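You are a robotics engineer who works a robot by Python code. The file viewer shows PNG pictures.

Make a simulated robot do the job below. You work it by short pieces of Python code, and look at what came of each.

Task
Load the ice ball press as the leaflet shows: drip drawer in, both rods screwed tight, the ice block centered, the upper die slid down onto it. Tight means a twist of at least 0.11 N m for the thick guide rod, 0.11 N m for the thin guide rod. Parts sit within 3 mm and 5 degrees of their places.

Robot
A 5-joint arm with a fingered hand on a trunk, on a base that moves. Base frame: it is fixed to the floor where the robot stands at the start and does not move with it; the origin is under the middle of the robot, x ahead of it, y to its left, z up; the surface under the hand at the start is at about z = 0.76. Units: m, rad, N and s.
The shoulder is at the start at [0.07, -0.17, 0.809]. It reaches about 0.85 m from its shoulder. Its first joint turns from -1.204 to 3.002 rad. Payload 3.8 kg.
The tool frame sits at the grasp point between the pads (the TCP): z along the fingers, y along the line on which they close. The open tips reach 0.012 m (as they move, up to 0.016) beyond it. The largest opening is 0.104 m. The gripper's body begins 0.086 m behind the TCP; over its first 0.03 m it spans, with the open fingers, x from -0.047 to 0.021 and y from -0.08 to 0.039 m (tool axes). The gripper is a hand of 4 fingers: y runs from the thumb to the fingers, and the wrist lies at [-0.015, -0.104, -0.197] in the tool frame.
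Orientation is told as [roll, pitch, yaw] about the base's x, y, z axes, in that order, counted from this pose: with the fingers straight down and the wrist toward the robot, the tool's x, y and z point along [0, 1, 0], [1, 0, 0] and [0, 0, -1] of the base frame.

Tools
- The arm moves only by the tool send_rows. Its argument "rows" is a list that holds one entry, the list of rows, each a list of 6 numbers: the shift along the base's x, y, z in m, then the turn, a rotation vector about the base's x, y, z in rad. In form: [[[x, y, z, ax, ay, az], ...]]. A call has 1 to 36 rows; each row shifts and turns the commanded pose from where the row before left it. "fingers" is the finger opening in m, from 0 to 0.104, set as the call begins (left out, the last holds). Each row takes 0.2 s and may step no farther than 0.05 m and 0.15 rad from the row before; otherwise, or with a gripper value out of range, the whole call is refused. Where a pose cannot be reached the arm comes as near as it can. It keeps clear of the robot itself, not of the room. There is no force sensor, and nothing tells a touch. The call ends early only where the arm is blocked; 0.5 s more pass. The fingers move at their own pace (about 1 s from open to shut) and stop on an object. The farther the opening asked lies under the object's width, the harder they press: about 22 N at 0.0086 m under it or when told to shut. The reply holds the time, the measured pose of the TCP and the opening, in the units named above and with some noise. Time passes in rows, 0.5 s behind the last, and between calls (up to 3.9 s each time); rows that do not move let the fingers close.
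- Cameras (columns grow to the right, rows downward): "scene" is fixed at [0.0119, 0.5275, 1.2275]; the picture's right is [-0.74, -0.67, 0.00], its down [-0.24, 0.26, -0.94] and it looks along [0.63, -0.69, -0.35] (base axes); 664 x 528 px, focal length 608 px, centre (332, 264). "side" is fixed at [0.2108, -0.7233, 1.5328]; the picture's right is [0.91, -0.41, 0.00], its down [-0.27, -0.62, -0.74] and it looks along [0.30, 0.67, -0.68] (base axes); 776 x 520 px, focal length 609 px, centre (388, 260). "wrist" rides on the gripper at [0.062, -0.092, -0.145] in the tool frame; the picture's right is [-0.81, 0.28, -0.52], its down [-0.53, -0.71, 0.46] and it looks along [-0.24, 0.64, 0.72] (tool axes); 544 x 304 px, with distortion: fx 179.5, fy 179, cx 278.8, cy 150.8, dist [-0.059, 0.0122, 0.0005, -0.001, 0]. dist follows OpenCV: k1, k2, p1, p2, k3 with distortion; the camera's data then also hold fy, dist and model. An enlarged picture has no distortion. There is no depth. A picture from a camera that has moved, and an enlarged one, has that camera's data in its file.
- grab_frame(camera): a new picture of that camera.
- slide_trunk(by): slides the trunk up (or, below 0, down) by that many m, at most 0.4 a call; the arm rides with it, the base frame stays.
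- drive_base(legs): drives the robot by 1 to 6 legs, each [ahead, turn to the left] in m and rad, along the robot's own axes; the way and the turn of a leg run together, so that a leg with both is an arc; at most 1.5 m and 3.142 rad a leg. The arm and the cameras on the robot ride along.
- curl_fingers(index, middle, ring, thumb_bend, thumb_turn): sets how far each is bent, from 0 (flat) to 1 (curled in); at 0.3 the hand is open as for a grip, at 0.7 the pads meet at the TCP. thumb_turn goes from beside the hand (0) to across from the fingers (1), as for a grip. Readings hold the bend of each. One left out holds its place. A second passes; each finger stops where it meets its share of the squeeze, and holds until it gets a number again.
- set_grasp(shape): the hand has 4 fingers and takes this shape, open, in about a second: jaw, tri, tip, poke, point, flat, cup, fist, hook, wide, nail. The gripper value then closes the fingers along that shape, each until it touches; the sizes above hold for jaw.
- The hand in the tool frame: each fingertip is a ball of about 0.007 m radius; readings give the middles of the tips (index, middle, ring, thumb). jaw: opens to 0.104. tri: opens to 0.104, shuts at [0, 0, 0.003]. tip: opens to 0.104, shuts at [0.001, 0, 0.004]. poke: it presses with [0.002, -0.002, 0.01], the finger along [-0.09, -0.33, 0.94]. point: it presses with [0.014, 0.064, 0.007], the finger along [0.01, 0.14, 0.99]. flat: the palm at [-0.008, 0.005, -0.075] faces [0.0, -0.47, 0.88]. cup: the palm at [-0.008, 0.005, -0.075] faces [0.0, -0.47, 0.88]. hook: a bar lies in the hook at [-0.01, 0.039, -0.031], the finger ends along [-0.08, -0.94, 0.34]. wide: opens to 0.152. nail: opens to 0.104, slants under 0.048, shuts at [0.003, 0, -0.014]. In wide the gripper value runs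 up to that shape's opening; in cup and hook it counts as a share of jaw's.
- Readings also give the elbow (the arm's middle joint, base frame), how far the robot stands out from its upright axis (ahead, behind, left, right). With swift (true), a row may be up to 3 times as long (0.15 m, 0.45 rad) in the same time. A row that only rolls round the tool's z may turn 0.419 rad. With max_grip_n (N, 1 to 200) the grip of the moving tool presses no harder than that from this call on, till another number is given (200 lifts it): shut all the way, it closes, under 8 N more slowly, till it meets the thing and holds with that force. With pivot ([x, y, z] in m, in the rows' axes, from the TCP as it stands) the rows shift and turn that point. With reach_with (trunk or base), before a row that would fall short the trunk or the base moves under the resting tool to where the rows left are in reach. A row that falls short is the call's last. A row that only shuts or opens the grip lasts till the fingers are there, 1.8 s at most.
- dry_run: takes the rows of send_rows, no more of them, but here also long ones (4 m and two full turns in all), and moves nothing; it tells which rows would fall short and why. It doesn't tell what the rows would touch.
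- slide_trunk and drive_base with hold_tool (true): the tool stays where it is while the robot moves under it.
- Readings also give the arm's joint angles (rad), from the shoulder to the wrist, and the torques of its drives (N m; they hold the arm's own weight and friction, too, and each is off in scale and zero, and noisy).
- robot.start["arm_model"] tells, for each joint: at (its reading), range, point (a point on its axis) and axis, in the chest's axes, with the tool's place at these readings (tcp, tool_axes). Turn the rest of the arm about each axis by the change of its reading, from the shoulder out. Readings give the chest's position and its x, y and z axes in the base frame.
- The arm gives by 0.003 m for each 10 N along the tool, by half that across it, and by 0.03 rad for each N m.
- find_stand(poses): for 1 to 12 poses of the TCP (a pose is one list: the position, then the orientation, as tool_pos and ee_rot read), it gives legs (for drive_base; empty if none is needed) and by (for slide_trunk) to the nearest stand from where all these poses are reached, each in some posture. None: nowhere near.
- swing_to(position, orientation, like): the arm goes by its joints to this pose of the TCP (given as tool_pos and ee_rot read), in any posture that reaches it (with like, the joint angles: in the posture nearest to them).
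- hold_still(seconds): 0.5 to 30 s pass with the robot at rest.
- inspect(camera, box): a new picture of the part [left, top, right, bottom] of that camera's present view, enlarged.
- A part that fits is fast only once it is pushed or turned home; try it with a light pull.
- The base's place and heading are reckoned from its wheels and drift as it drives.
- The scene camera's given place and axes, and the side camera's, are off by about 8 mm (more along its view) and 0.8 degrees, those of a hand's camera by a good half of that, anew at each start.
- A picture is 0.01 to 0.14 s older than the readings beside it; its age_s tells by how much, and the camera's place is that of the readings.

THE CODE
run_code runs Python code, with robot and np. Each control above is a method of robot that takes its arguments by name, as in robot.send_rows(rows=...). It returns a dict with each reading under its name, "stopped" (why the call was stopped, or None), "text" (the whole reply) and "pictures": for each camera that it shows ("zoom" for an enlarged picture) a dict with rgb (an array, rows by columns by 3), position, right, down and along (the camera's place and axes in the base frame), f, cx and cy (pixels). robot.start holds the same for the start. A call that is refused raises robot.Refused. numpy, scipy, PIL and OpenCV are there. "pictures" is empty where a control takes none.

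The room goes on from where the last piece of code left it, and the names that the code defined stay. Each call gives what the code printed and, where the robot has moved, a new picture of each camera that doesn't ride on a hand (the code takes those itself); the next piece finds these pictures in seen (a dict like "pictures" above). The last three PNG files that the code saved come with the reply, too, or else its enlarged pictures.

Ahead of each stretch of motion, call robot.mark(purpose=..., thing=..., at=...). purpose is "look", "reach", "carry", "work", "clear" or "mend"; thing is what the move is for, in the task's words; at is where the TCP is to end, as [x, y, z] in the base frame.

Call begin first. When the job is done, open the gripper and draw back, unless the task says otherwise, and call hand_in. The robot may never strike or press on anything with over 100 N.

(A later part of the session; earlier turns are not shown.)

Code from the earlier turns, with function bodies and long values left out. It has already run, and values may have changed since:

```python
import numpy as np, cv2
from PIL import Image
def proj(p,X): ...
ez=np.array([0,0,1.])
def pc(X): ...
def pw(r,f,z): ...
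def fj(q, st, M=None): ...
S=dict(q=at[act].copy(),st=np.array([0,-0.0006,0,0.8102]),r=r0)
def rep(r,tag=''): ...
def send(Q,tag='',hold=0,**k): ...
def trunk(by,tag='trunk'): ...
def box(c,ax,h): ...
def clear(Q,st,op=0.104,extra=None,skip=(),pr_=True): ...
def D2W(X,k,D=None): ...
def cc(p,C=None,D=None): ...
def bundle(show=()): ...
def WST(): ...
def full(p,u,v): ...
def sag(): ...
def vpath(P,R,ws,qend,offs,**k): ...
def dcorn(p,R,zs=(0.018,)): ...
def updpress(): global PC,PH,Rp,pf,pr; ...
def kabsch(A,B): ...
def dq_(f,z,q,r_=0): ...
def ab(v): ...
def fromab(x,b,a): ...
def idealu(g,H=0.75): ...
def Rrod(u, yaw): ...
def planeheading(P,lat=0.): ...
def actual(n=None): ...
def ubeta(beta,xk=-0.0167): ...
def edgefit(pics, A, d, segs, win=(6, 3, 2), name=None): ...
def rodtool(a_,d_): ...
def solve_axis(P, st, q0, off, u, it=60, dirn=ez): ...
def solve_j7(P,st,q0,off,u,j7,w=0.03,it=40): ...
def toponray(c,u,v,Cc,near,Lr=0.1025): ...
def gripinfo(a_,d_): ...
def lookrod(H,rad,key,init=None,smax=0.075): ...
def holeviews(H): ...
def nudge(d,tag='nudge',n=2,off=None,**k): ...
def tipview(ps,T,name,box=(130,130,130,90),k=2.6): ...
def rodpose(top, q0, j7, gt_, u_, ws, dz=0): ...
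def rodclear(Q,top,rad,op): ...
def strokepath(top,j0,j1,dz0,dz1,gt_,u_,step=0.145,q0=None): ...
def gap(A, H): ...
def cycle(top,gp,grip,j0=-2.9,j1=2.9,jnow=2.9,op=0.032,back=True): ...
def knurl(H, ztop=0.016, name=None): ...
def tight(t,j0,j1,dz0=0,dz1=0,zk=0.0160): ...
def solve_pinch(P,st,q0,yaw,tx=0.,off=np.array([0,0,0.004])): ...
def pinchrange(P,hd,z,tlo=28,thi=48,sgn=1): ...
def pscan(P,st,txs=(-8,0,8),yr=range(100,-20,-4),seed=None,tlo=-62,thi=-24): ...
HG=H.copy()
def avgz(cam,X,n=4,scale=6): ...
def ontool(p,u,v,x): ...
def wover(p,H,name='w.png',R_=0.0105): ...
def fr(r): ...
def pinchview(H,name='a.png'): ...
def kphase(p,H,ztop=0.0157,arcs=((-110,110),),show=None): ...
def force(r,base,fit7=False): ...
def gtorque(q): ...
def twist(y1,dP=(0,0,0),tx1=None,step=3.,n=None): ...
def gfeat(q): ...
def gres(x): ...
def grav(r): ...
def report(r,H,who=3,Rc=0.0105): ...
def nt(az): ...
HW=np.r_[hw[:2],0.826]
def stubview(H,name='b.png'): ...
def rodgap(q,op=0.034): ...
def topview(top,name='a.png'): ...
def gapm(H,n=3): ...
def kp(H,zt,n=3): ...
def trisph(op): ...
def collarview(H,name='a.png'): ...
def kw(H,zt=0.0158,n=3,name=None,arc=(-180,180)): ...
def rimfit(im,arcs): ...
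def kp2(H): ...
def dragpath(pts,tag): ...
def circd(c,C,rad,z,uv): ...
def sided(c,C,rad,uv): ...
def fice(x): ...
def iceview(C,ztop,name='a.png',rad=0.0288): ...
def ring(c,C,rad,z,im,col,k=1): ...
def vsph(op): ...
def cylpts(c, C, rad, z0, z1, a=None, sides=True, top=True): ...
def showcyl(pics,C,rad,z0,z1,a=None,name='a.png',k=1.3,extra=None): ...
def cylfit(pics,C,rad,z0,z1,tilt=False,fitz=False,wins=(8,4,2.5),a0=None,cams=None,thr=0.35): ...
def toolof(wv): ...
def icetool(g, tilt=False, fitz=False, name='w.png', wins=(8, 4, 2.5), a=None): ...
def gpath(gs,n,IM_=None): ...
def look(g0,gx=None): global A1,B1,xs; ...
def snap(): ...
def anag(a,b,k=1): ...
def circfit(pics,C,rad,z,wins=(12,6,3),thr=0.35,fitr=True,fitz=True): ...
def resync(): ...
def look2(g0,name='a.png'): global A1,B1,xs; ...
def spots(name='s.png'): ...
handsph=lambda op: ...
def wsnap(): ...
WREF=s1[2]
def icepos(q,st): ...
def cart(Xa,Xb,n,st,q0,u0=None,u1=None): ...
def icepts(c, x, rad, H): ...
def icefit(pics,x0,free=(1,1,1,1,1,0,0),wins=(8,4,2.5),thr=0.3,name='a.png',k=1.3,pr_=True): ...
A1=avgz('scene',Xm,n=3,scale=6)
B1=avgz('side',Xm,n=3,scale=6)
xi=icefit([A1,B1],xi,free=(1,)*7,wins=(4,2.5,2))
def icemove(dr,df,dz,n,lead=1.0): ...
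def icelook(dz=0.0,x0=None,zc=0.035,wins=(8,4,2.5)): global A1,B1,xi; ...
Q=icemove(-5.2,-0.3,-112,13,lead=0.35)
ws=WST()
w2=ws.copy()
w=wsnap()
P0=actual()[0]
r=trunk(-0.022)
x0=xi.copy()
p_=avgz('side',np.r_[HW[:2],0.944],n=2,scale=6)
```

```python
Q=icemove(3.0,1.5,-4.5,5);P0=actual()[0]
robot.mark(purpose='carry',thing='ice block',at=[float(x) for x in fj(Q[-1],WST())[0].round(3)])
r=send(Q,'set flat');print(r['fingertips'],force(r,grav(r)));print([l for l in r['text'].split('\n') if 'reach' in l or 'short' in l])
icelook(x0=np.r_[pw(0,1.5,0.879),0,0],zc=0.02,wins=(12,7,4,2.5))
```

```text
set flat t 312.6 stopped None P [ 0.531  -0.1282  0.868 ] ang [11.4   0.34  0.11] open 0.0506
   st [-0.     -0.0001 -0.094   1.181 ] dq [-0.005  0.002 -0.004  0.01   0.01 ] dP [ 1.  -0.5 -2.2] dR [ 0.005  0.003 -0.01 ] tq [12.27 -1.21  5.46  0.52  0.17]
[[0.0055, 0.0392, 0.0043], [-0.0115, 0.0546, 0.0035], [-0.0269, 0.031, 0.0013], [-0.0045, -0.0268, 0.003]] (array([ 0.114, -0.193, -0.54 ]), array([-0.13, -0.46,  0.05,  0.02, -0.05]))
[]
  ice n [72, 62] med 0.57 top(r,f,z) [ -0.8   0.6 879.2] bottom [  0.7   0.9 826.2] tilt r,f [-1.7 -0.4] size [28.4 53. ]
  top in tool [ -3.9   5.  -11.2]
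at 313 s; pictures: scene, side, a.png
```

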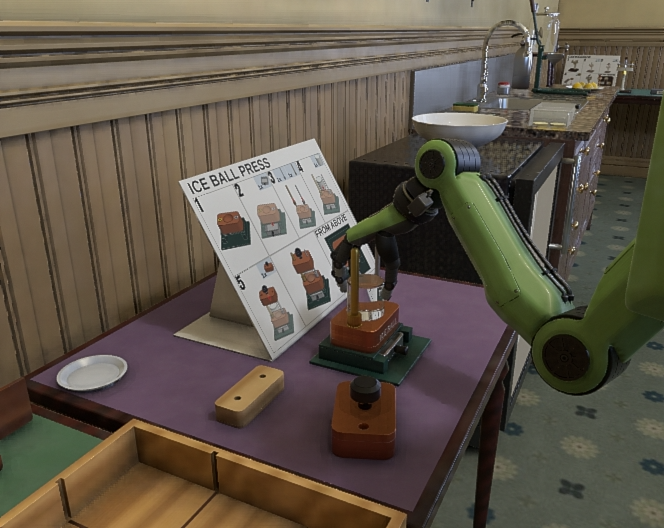

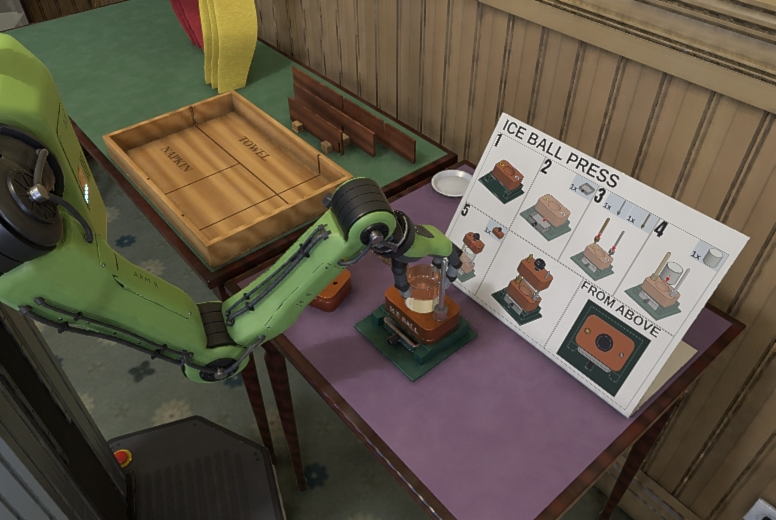

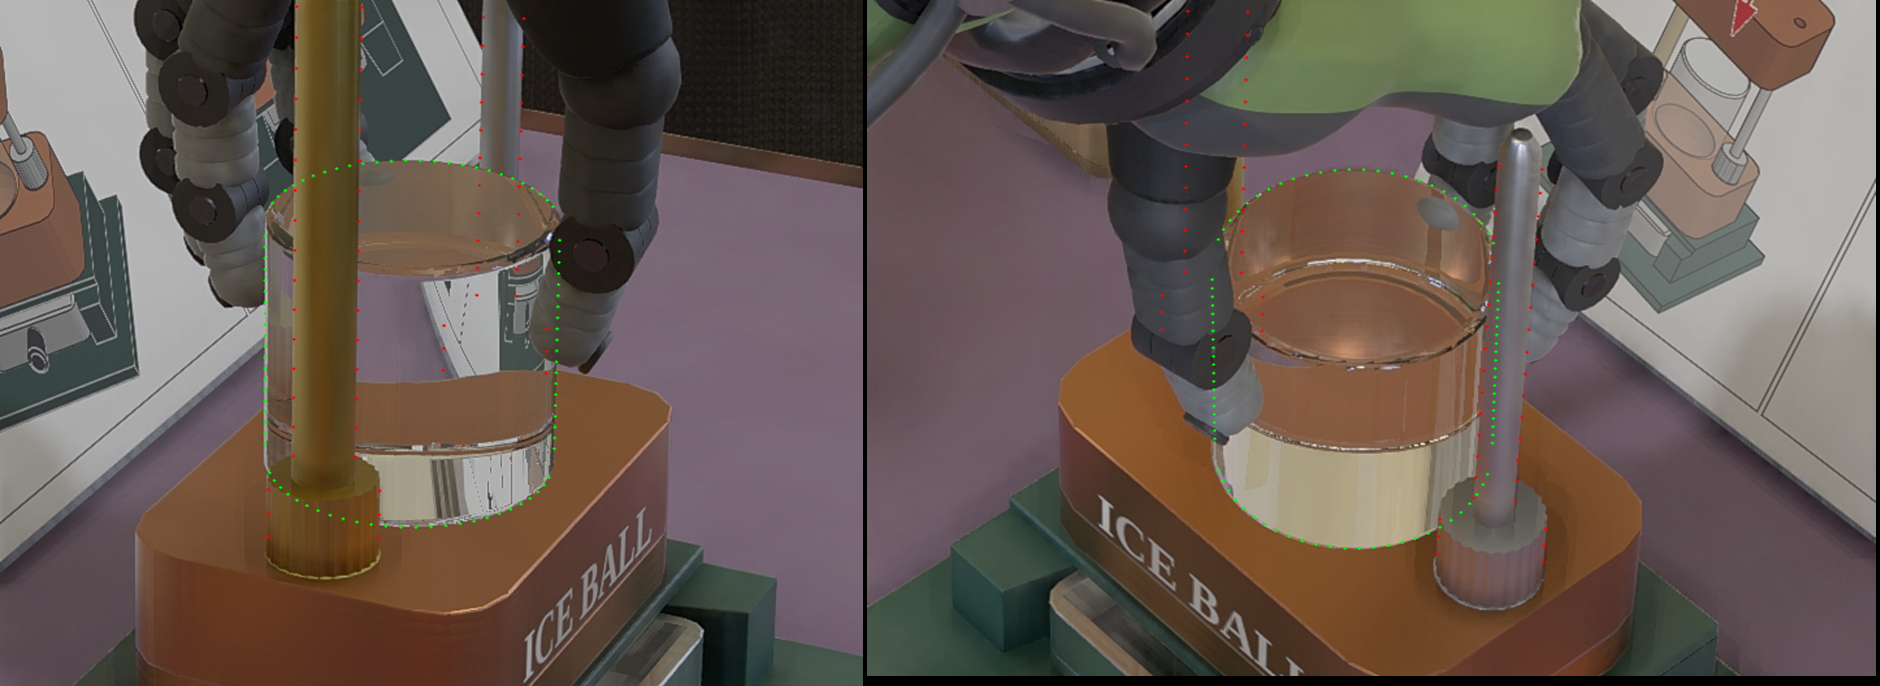

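```python
Q=icemove(0.0,1.5,0,4)
robot.mark(purpose='clear',thing='ice block',at=[float(x) for x in fj(Q[-1],WST())[0].round(3)])
r=send(Q,'ease',hold=1,max_grip_n=3);print(r['fingertips'],r['bend'],force(r,grav(r)));print([l for l in r['text'].split('\n') if 'reach' in l or 'short' in l])
icelook(x0=np.r_[pw(0,0,0.879),0,0],zc=0.02,wins=(12,7,4,2.5))
```

```text
ease t 313.7 stopped None P [ 0.5316 -0.1273  0.8661] ang [11.4   0.34  0.11] open 0.0527
   st [ 0.0002 -0.0001 -0.094   1.181 ] dq [-0.009  0.003 -0.005  0.011  0.01 ] dP [-0.   0.  -4.1] dR [ 0.005  0.003 -0.011] tq [12.81 -2.32  6.02  0.68  0.16]
[[0.0075, 0.0429, 0.0027], [-0.0115, 0.0546, 0.0035], [-0.027, 0.0315, 0.0015], [-0.0018, -0.0235, 0.0038]] [0.43, 0.33, 0.51, 0.6, 1.0] (array([0.116, 0.744, 1.093]), array([ 0.09,  0.06, -0.03, -0.01,  0.01]))
[]
  ice n [73, 70] med 0.62 top(r,f,z) [ -2.1   4.3 879.2] bottom [ -0.7   4.5 826.2] tilt r,f [-1.5 -0.2] size [28.4 53. ]
  top in tool [ -3.1   7.9 -13.1]
at 314 s; pictures: scene, side, a.png
```

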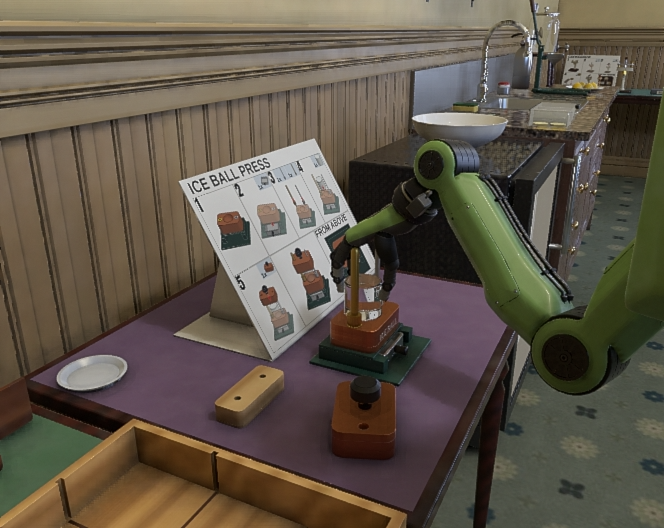

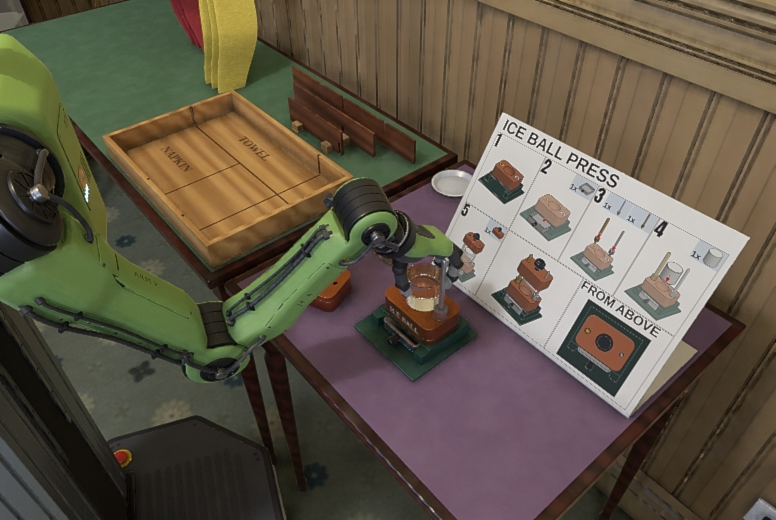

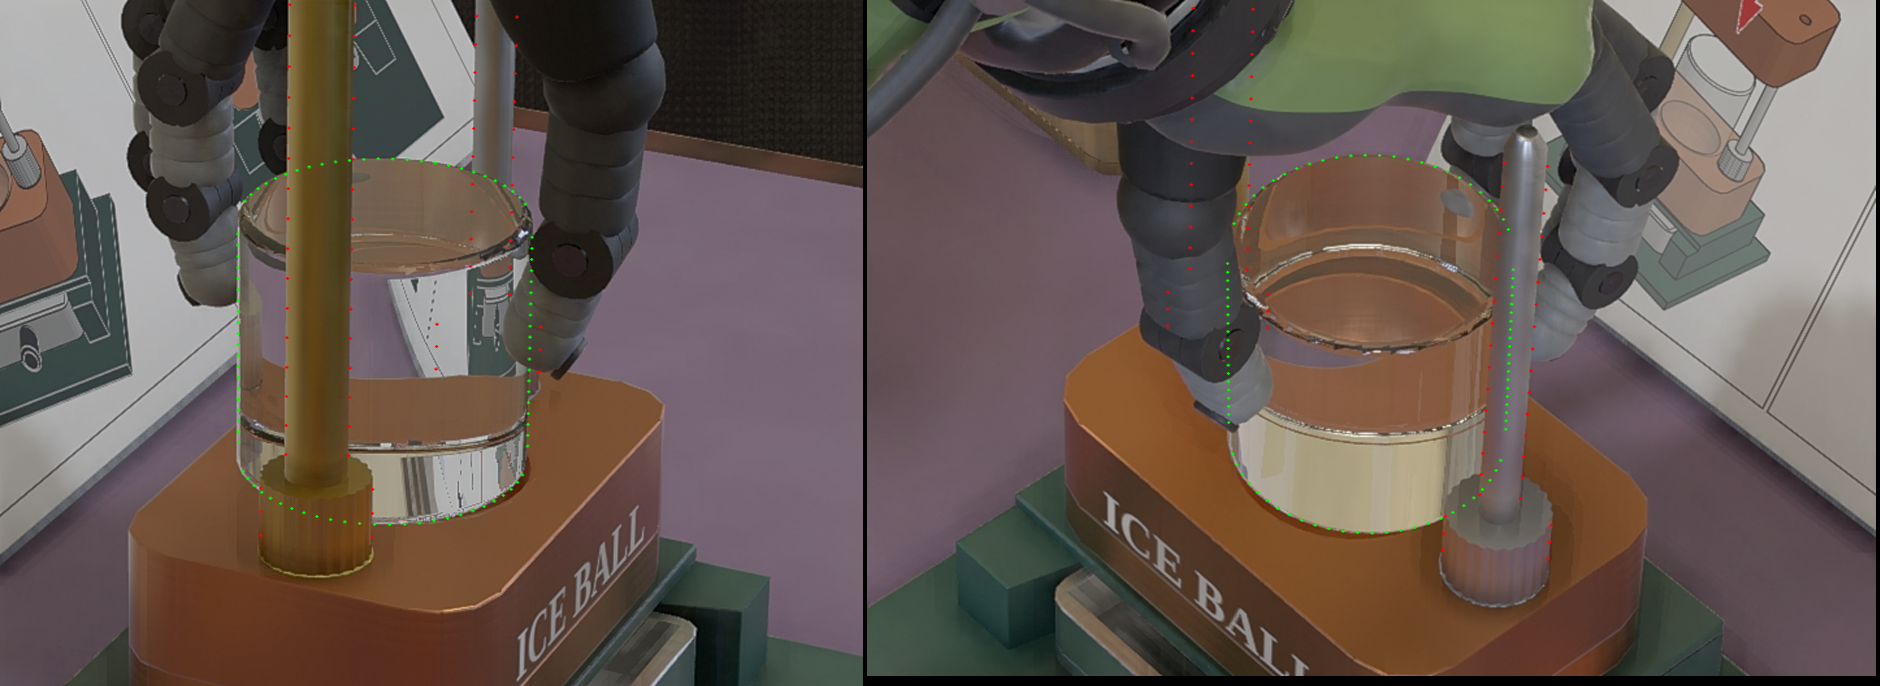

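```python
Q=icemove(1.5,-4.4,0.5,5)
robot.mark(purpose='carry',thing='ice block',at=[float(x) for x in fj(Q[-1],WST())[0].round(3)])
r=send(Q,'centre',hold=2,max_grip_n=1.5);print(r['fingertips'],r['bend'],force(r,grav(r)));print([l for l in r['text'].split('\n') if 'reach' in l or 'short' in l])
icelook(x0=np.r_[pw(0,1,0.879),0,0],zc=0.02,wins=(12,7,4,2.5))
```

```text
centre t 315.2 stopped None P [ 0.5281 -0.1301  0.8663] ang [10.94  0.34  0.06] open 0.0531
   st [ 0.0002 -0.0001 -0.094   1.181 ] dq [-0.006  0.003 -0.009  0.016  0.011] dP [ 0.3 -0.2 -4.4] dR [ 0.006  0.002 -0.01 ] tq [12.19 -1.56  5.71  0.55  0.07]
[[0.0071, 0.0422, 0.0034], [-0.0115, 0.0546, 0.0035], [-0.027, 0.0315, 0.0015], [-0.0017, -0.0249, 0.0044]] [0.43, 0.33, 0.51, 0.59, 1.0] (array([-0.176, -0.811, -0.034]), array([ 0.05,  0.21, -0.02, -0.01,  0.02]))
[]
  ice n [74, 62] med 0.58 top(r,f,z) [ -0.3   0.4 879. ] bottom [  1.2   1.1 826.1] tilt r,f [-1.7 -0.7] size [28.4 53. ]
  top in tool [ -3.    8.1 -12.8]
at 315 s; pictures: scene, side, a.png
```

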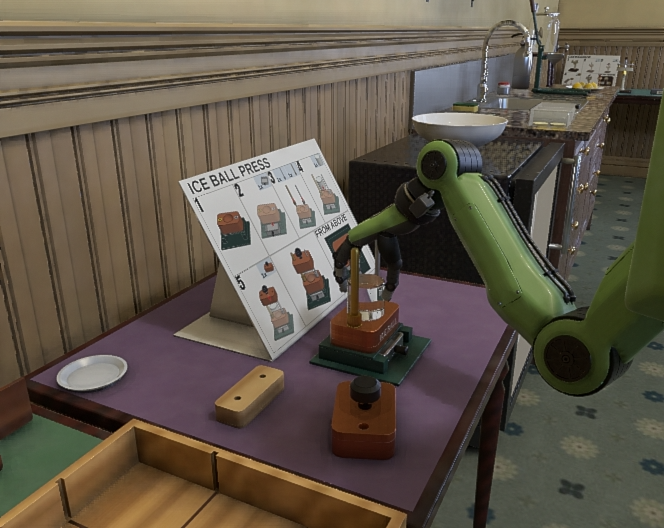

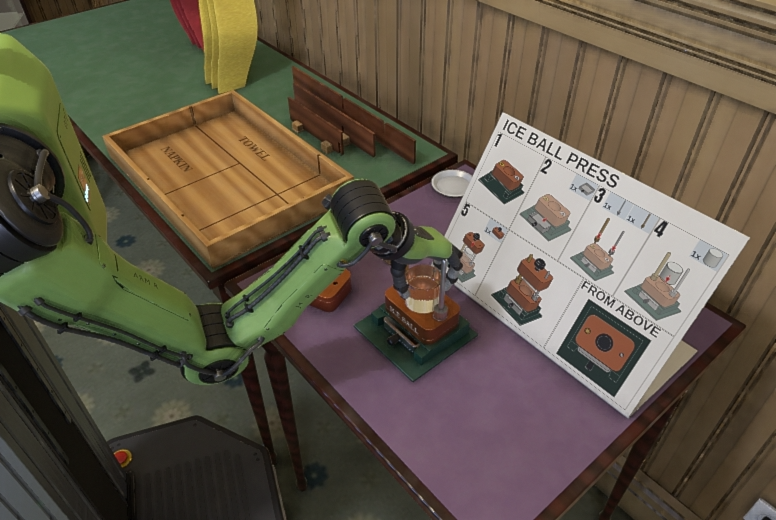

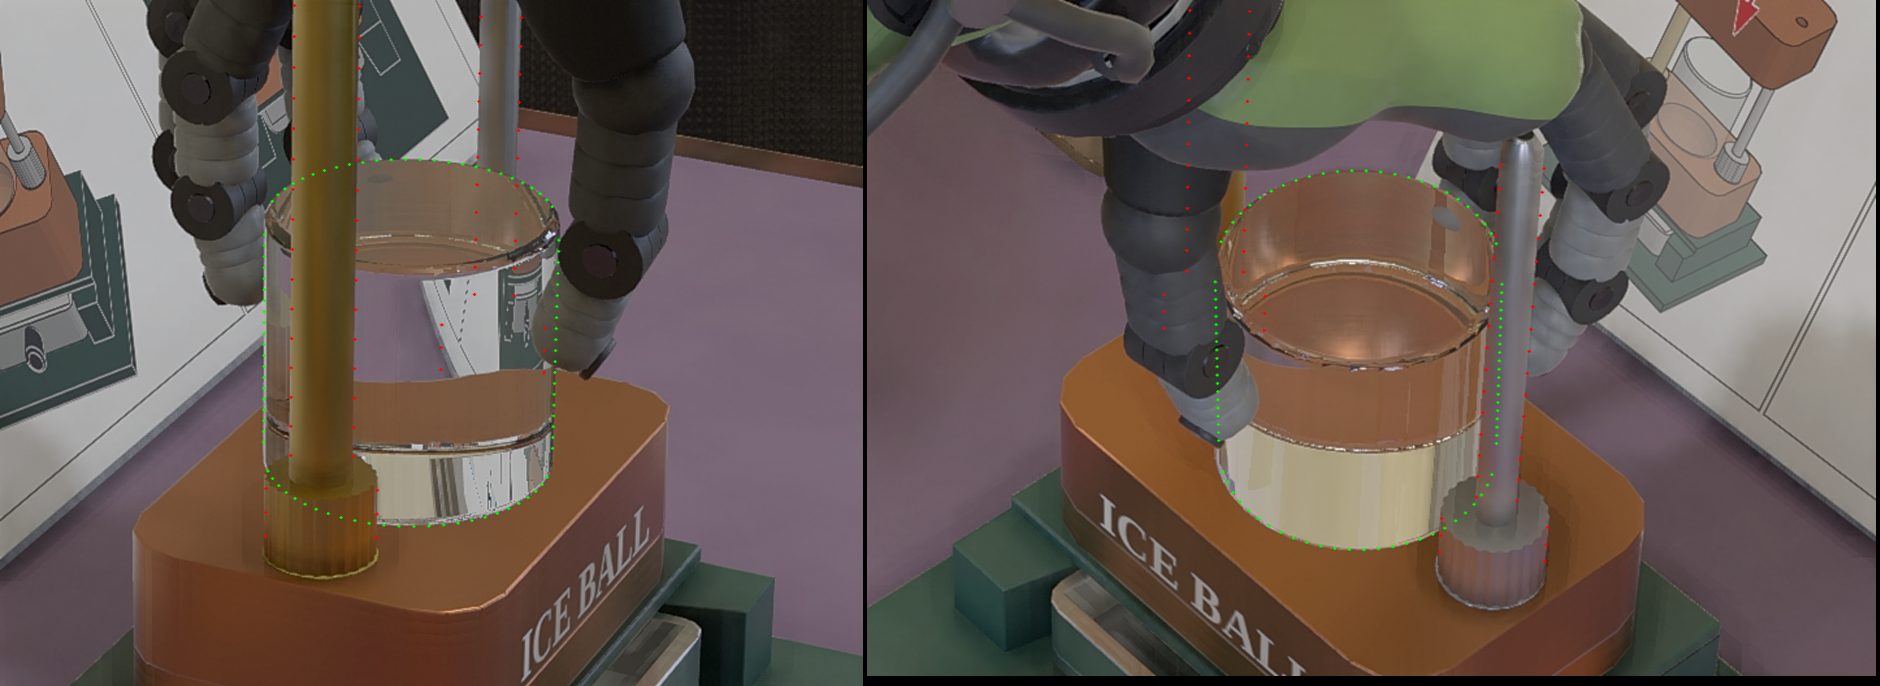

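```python
robot.mark(purpose='clear',thing='ice block',at=[float(x) for x in actual()[0].round(3)])
r=robot.curl_fingers(index=0.33,ring=0.38,thumb_bend=0.42);rep(r,'open');print(r['fingertips'],r['bend'])
icelook(x0=np.r_[pw(0,0,0.879),0,0],zc=0.02,wins=(14,8,4,2.5))
```

```text
open t 316.5 stopped None P [ 0.5281 -0.1301  0.8663] ang [10.94  0.34  0.06] open 0.0616
   st [ 0.0002 -0.0001 -0.094   1.181 ] dq [-0.006  0.003 -0.009  0.016  0.011] dP [ 0.3 -0.2 -4.4] dR [ 0.006  0.002 -0.01 ] tq [12.3  -1.94  5.81  0.65  0.13]
[[0.0061, 0.0419, 0.0031], [-0.0115, 0.0546, 0.0035], [-0.0259, 0.0383, 0.0007], [0.0011, -0.0352, 0.004]] [0.44, 0.33, 0.47, 0.45, 0.99]
  ice n [79, 83] med 0.54 top(r,f,z) [  0.9  -1.5 879.1] bottom [  1.8  -1.2 826.1] tilt r,f [-1.  -0.3] size [28.4 53. ]
  top in tool [ -4.4   6.3 -12.9]
at 316 s; pictures: scene, side, a.png
```

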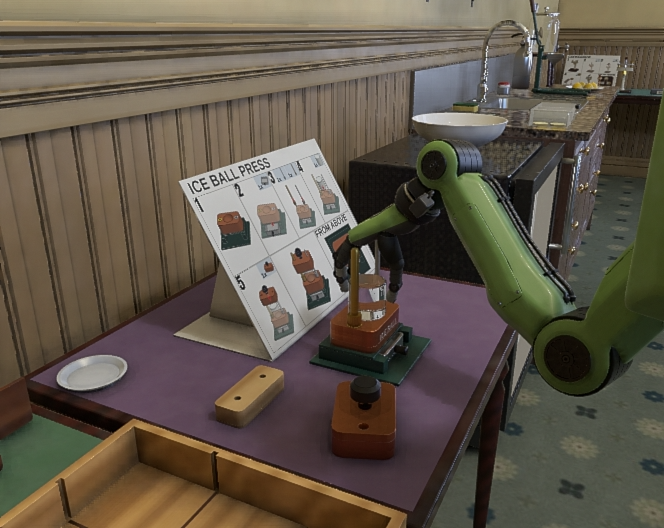

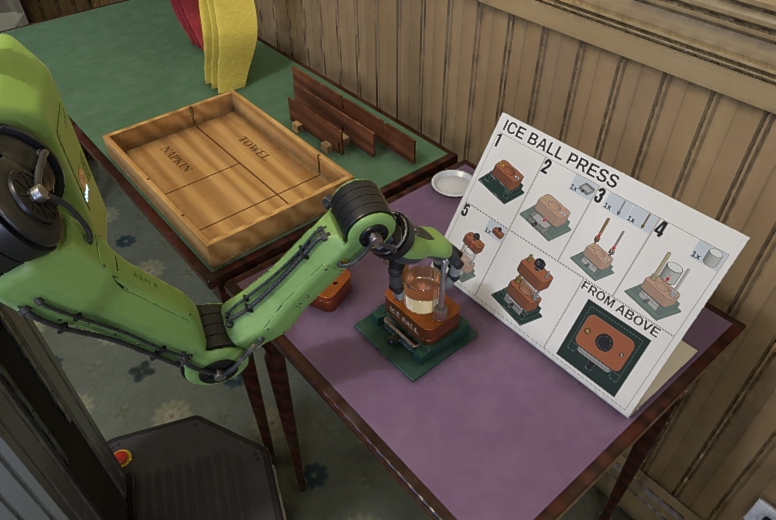

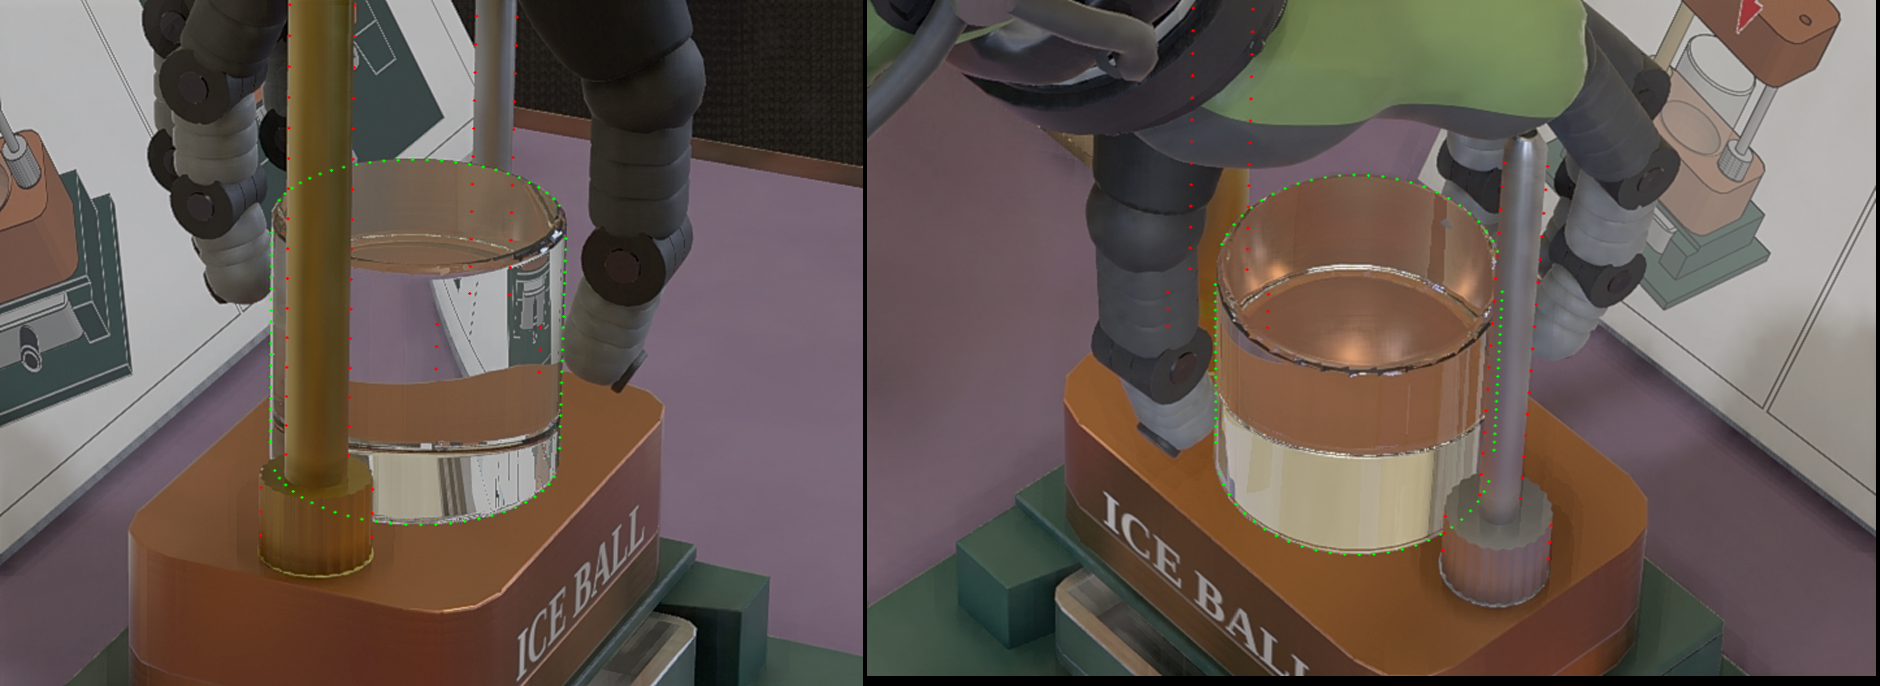

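```python
_icepts=icepts
def icepts(c,x,rad,H):
    uv,nn=_icepts(c,x,rad,H);uv=uv.copy();T=np.array(x[:3])
    if MASK.get(id(c)) is None:
        bad=np.zeros(len(uv),bool)
        for Hh,rr in((HG,0.0059),(HW,0.004)):
            if np.linalg.norm((Hh-c['position'])[:2])>np.linalg.norm((T-c['position'])[:2]):continue
            for z in np.arange(0,0.119,0.001):
                X=Hh+z*ez;r_=(0.0105 if z<0.017 else rr)*c['f']/((X-c['position'])@c['along'])+5
                bad|=np.linalg.norm(uv-proj(c,X)[0],axis=1)<r_
        MASK[id(c)]=bad
    uv[MASK[id(c)]]=-50;return uv,nn
MASK={}
def icerest(x0=None,name='a.png'):
    global A1,B1,xi
    MASK.clear();X=pw(0,0,0.856);A1=avgz('scene',X,n=4,scale=6);B1=avgz('side',X,n=4,scale=6)
    xi=icefit([A1,B1],np.r_[xi[:3],0,0] if x0 is None else x0,free=(1,1,1,0,0,0,0),wins=(8,4,2.5),name=name);MASK.clear()
    icefit([A1,B1],xi,wins=(3,2),name=None);MASK.clear()
icerest()
for Hh,rr in((HG,0.0059),(HW,0.004)):
    a,d=edgefit([A1,B1],Hh,ez,[(rr,0.02,0.075),(0.0105,0.003,0.012)],win=(4,2));print(pc(a+d*0.03).round(1),d.round(3))
```

```text
ice n [71, 63] med 0.69 top(r,f,z) [  1.3  -1.5 879.2] bottom [  1.3  -1.5 826.2] tilt r,f [0. 0.] size [28.4 53. ]
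  ice n [66, 64] med 0.54 top(r,f,z) [  0.9  -1.5 879.2] bottom [  1.8  -1.3 826.2] tilt r,f [-1.  -0.2] size [28.4 53. ]
edge fit n [61, 13] med 0.32
[-43.   -0.2 856. ] [ 0.012 -0.016  1.   ]
edge fit n [32, 47] med 0.32
[ 41.9   0.2 856. ] [-0.006 -0.007  1.   ]
at 316 s; pictures: a.png
```

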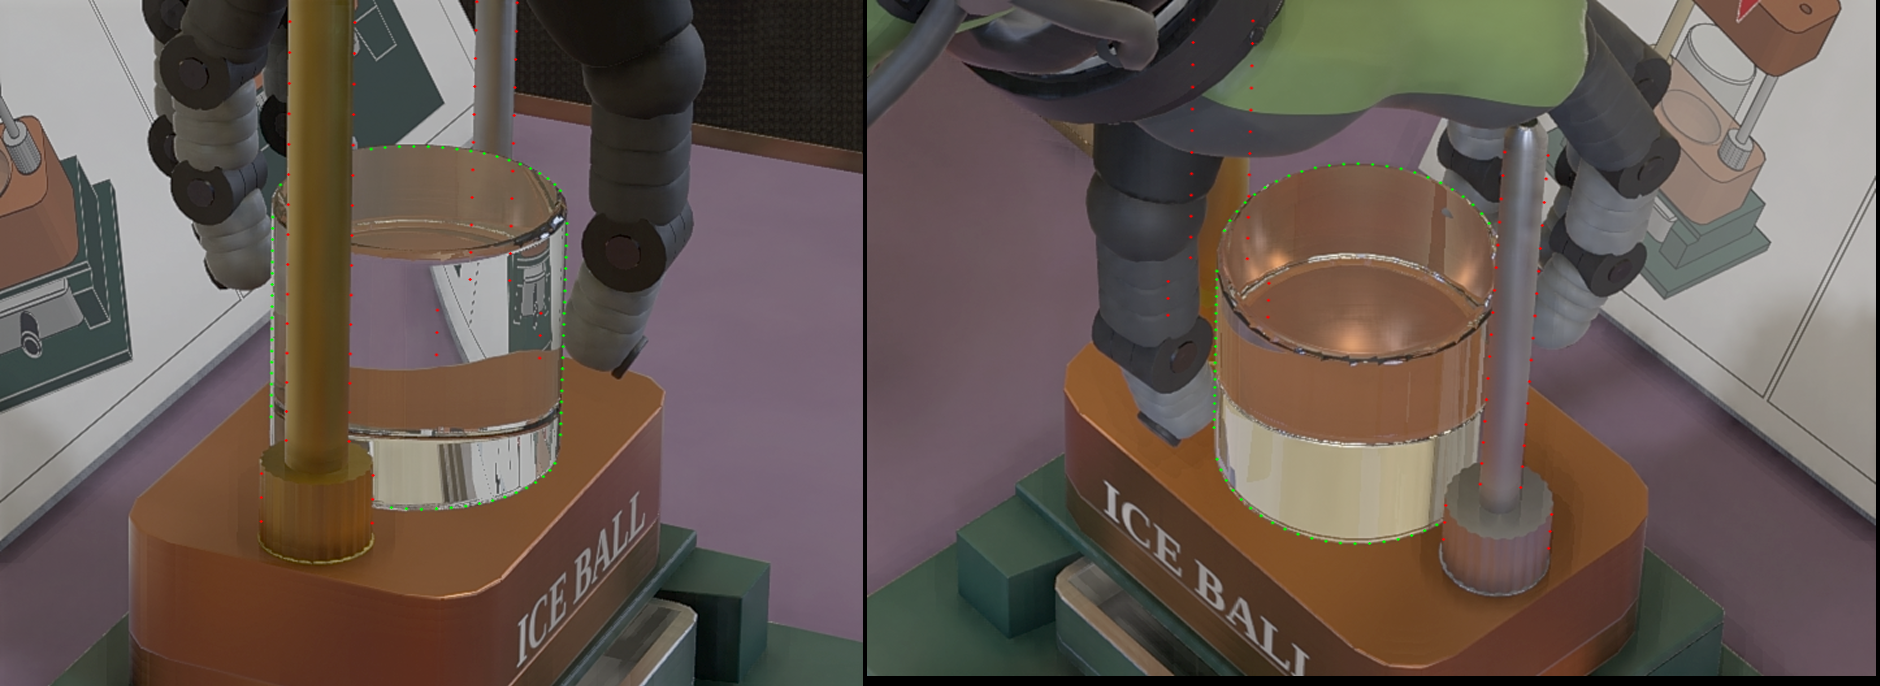

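```python
robot.mark(purpose='work',thing='ice block',at=[float(x) for x in actual()[0].round(3)])
r=robot.curl_fingers(ring=0.53,thumb_bend=0.475);rep(r,'ring nudge');print(r['fingertips'],r['bend'])
icerest();Pa,Ra=actual();print((1000*Ra.T@(xi[:3]-Pa)).round(1))
```

```text
ring nudge t 317.8 stopped None P [ 0.5281 -0.1301  0.8663] ang [10.94  0.34  0.06] open 0.0646
   st [ 0.0002 -0.0001 -0.094   1.181 ] dq [-0.006  0.003 -0.009  0.016  0.011] dP [ 0.3 -0.2 -4.4] dR [ 0.006  0.002 -0.01 ] tq [12.17 -1.73  5.73  0.59  0.13]
[[0.0061, 0.0419, 0.0031], [-0.0115, 0.0546, 0.0035], [-0.0279, 0.032, 0.001], [-0.0001, -0.0385, 0.003]] [0.44, 0.33, 0.51, 0.46, 1.0]
  ice n [70, 64] med 0.62 top(r,f,z) [  1.4  -1.5 879.3] bottom [  1.4  -1.5 826.3] tilt r,f [0. 0.] size [28.4 53. ]
  ice n [69, 64] med 0.46 top(r,f,z) [  0.9  -1.4 879.2] bottom [  1.8  -1.4 826.2] tilt r,f [-1.  0.] size [28.4 53. ]
[ -4.9   6.4 -13. ]
at 318 s; pictures: scene, side, a.png
```

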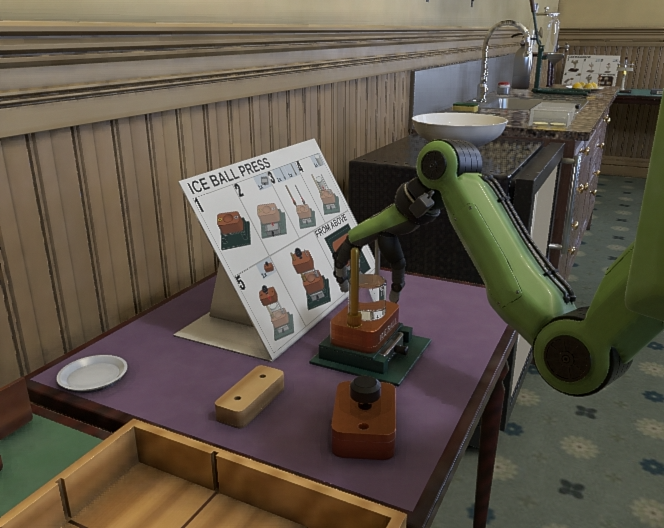

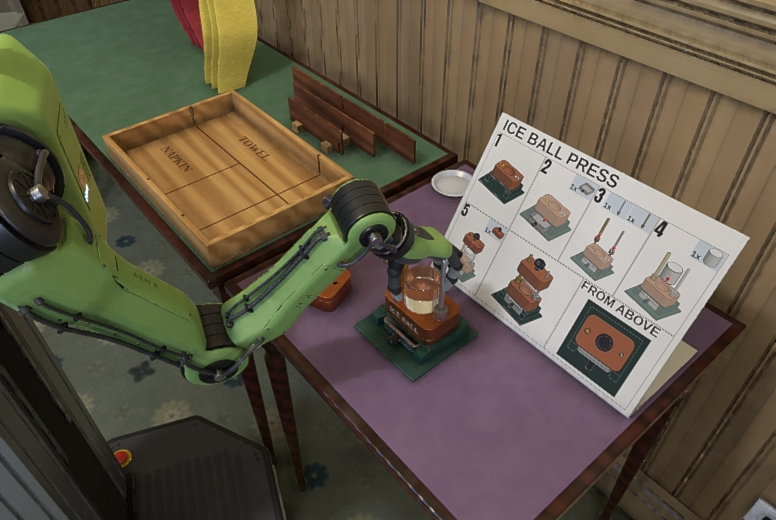

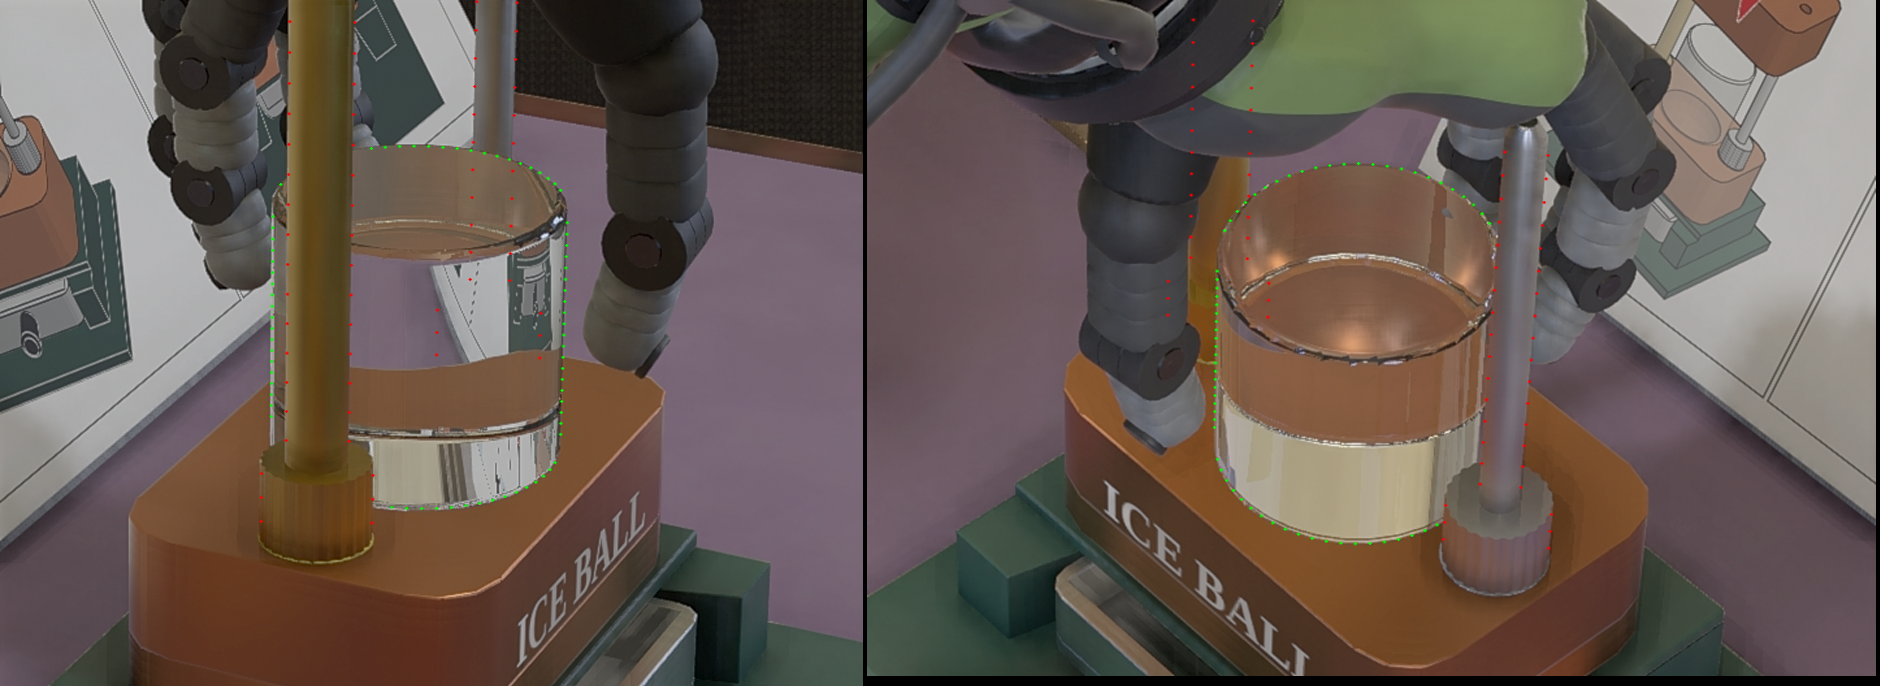

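```python
Q=icemove(-1.8,-1.6,2.5,4)
robot.mark(purpose='work',thing='ice block',at=[float(x) for x in fj(Q[-1],WST())[0].round(3)])
r=send(Q,'nudge');print(r['fingertips'],r['bend']);print([l for l in r['text'].split('\n') if 'reach' in l or 'short' in l])
icerest();Pa,Ra=actual();print((1000*Ra.T@(xi[:3]-Pa)).round(1))
```

```text
nudge t 318.8 stopped None P [ 0.5268 -0.13    0.869 ] ang [11.4   0.23  0.06] open 0.0637
   st [ 0.0002 -0.0001 -0.094   1.181 ] dq [-0.006  0.002 -0.007  0.013  0.007] dP [ 1.  -1.4 -4.2] dR [ 0.004  0.002 -0.009] tq [11.95 -2.27  5.44  0.73  0.09]
[[0.0059, 0.0398, 0.0025], [-0.0115, 0.0546, 0.0035], [-0.0284, 0.0301, 0.0004], [-0.0001, -0.0385, 0.003]] [0.45, 0.33, 0.52, 0.46, 1.0]
[]
  ice n [48, 42] med 0.85 top(r,f,z) [ -0.6  -2.5 879.1] bottom [ -0.6  -2.5 826.1] tilt r,f [0. 0.] size [28.4 53. ]
  ice n [43, 46] med 0.64 top(r,f,z) [ -2.   -2.3 879. ] bottom [  0.   -3.2 826. ] tilt r,f [-2.2  1. ] size [28.4 53. ]
[ -3.4   6.4 -10.1]
at 319 s; pictures: scene, side, a.png
```

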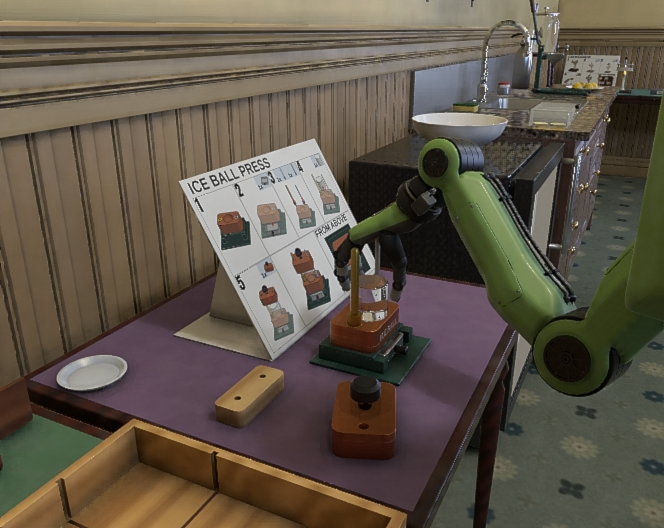

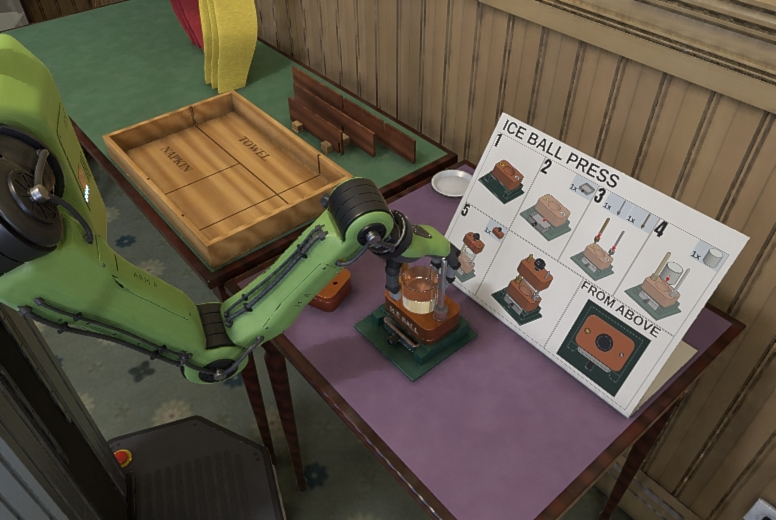

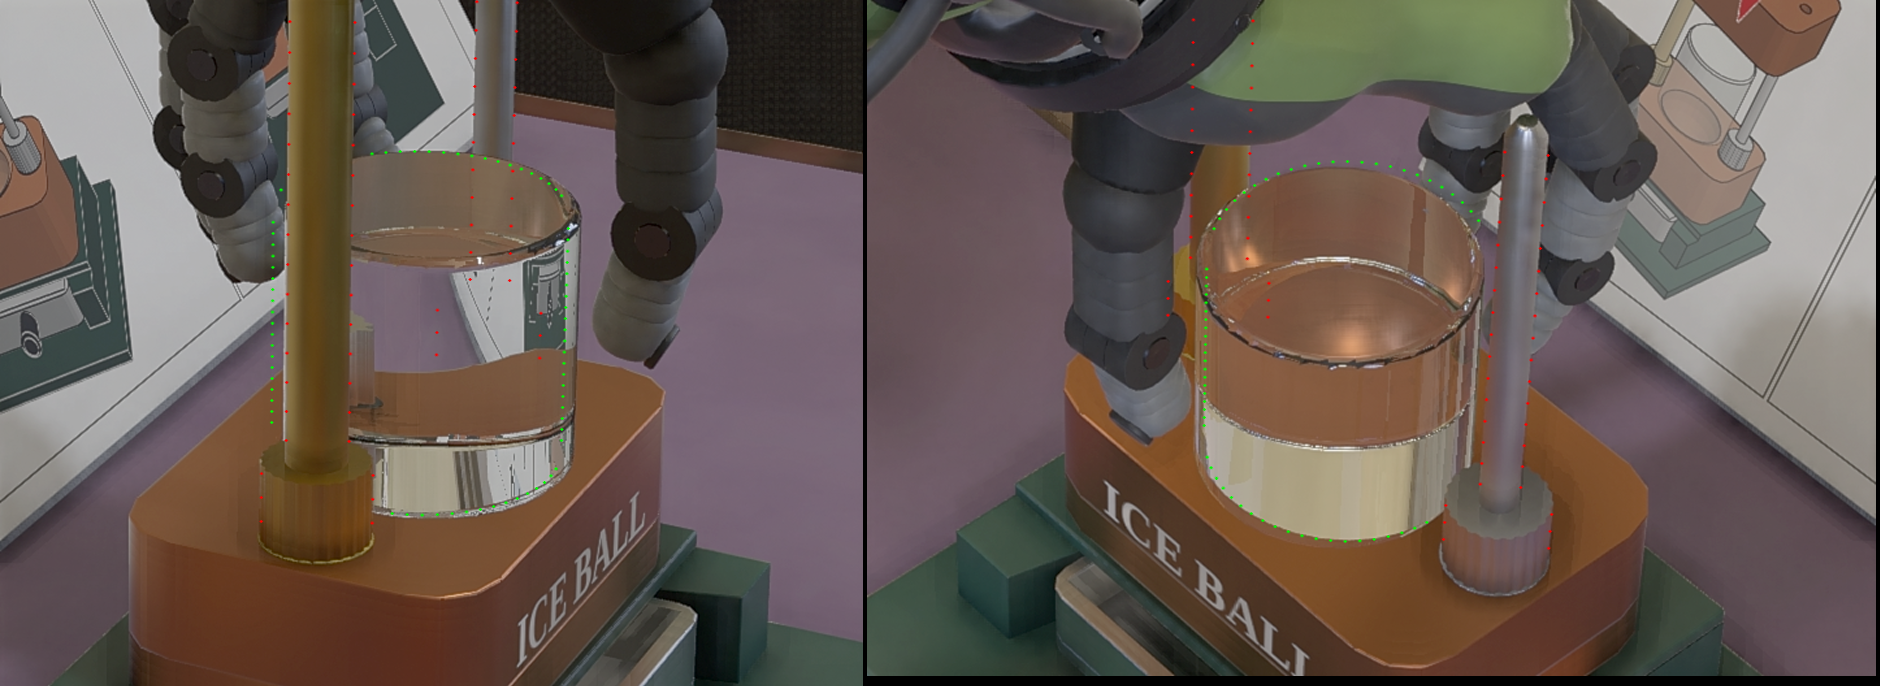

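```python
icerest(x0=np.r_[pw(-0.8,-5,0.879),0,0]);Pa,Ra=actual();print((1000*Ra.T@(xi[:3]-Pa)).round(1))
```

```text
ice n [53, 86] med 0.45 top(r,f,z) [ -0.5  -5.4 879.3] bottom [ -0.5  -5.4 826.3] tilt r,f [0. 0.] size [28.4 53. ]
  ice n [53, 86] med 0.47 top(r,f,z) [ -0.7  -5.4 879.2] bottom [ -0.1  -5.2 826.2] tilt r,f [-0.6 -0.2] size [28.4 53. ]
[ -3.8   3.6 -10.3]
at 319 s; pictures: a.png
```

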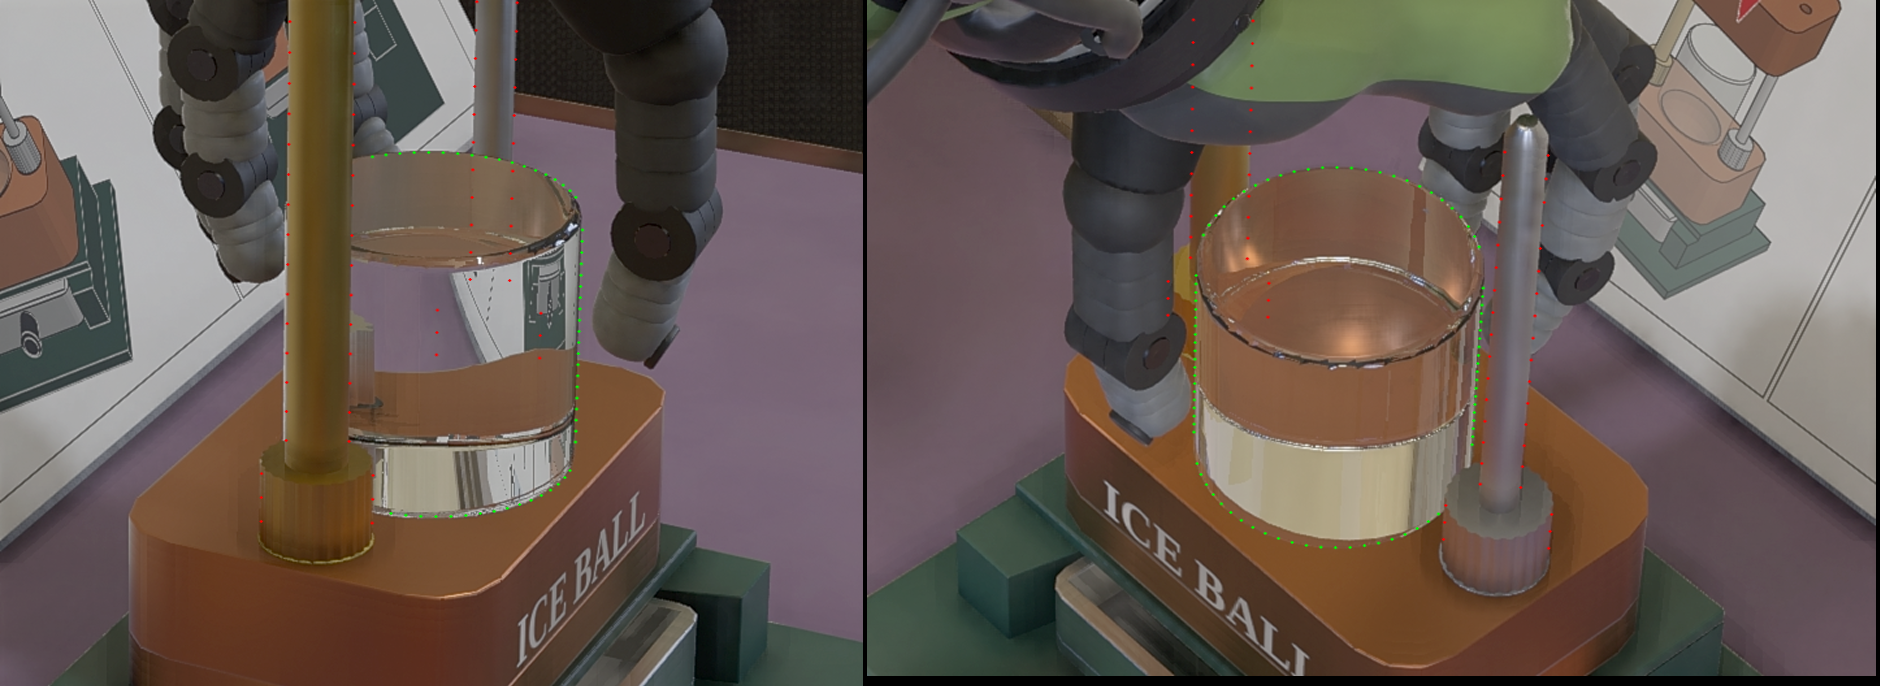

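```python
Q=icemove(3.5,11.0,0.5,6)
robot.mark(purpose='work',thing='ice block',at=[float(x) for x in fj(Q[-1],WST())[0].round(3)])
r=send(Q,'nudge');print(r['fingertips'],r['bend'],force(r,grav(r)));print([l for l in r['text'].split('\n') if 'reach' in l or 'short' in l])
def icescan():
    global A1,B1,xi
    import io,contextlib
    X=pw(0,0,0.856);A1=avgz('scene',X,n=4,scale=6);B1=avgz('side',X,n=4,scale=6);res=[]
    for f0 in(-5,-3,-1,1,3):
        MASK.clear();buf=io.StringIO()
        with contextlib.redirect_stdout(buf):x=icefit([A1,B1],np.r_[pw(0,f0,0.8792),0,0],free=(1,1,0,0,0,0,0),wins=(7,4,2.5),name=None)
        t=buf.getvalue();res.append((sum(eval(t[t.index('['):t.index(']')+1]))/(0.5+float(t.split('med')[1].split()[0])),x))
    xi=max(res,key=lambda a:a[0])[1];MASK.clear();xi=icefit([A1,B1],xi,free=(1,1,1,0,0,0,0),wins=(3,2.5));MASK.clear()
icescan();Pa,Ra=actual();print((1000*Ra.T@(xi[:3]-Pa)).round(1))
```

```text
nudge t 320.2 stopped None P [ 0.5354 -0.1292  0.8697] ang [11.    0.29 -0.  ] open 0.0633
   st [ 0.0001 -0.     -0.094   1.181 ] dq [-0.009  0.003 -0.006  0.011  0.011] dP [-1.8 -0.3 -4. ] dR [ 0.005  0.001 -0.011] tq [12.96 -2.18  5.51  0.66  0.12]
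[[0.0059, 0.0398, 0.0025], [-0.0115, 0.0546, 0.0035], [-0.0284, 0.0301, 0.0004], [-0.0001, -0.0385, 0.003]] [0.45, 0.33, 0.52, 0.46, 1.0] (array([ 0.727,  0.507, -0.284]), array([-0.24,  0.21,  0.08,  0.01,  0.03]))
[]
  ice n [67, 48] med 0.76 top(r,f,z) [ -0.6  -2.7 879.3] bottom [ -0.6  -2.7 826.3] tilt r,f [0. 0.] size [28.4 53. ]
[-2.6 -2.3 -9.6]
at 320 s; pictures: scene, side, a.png
```

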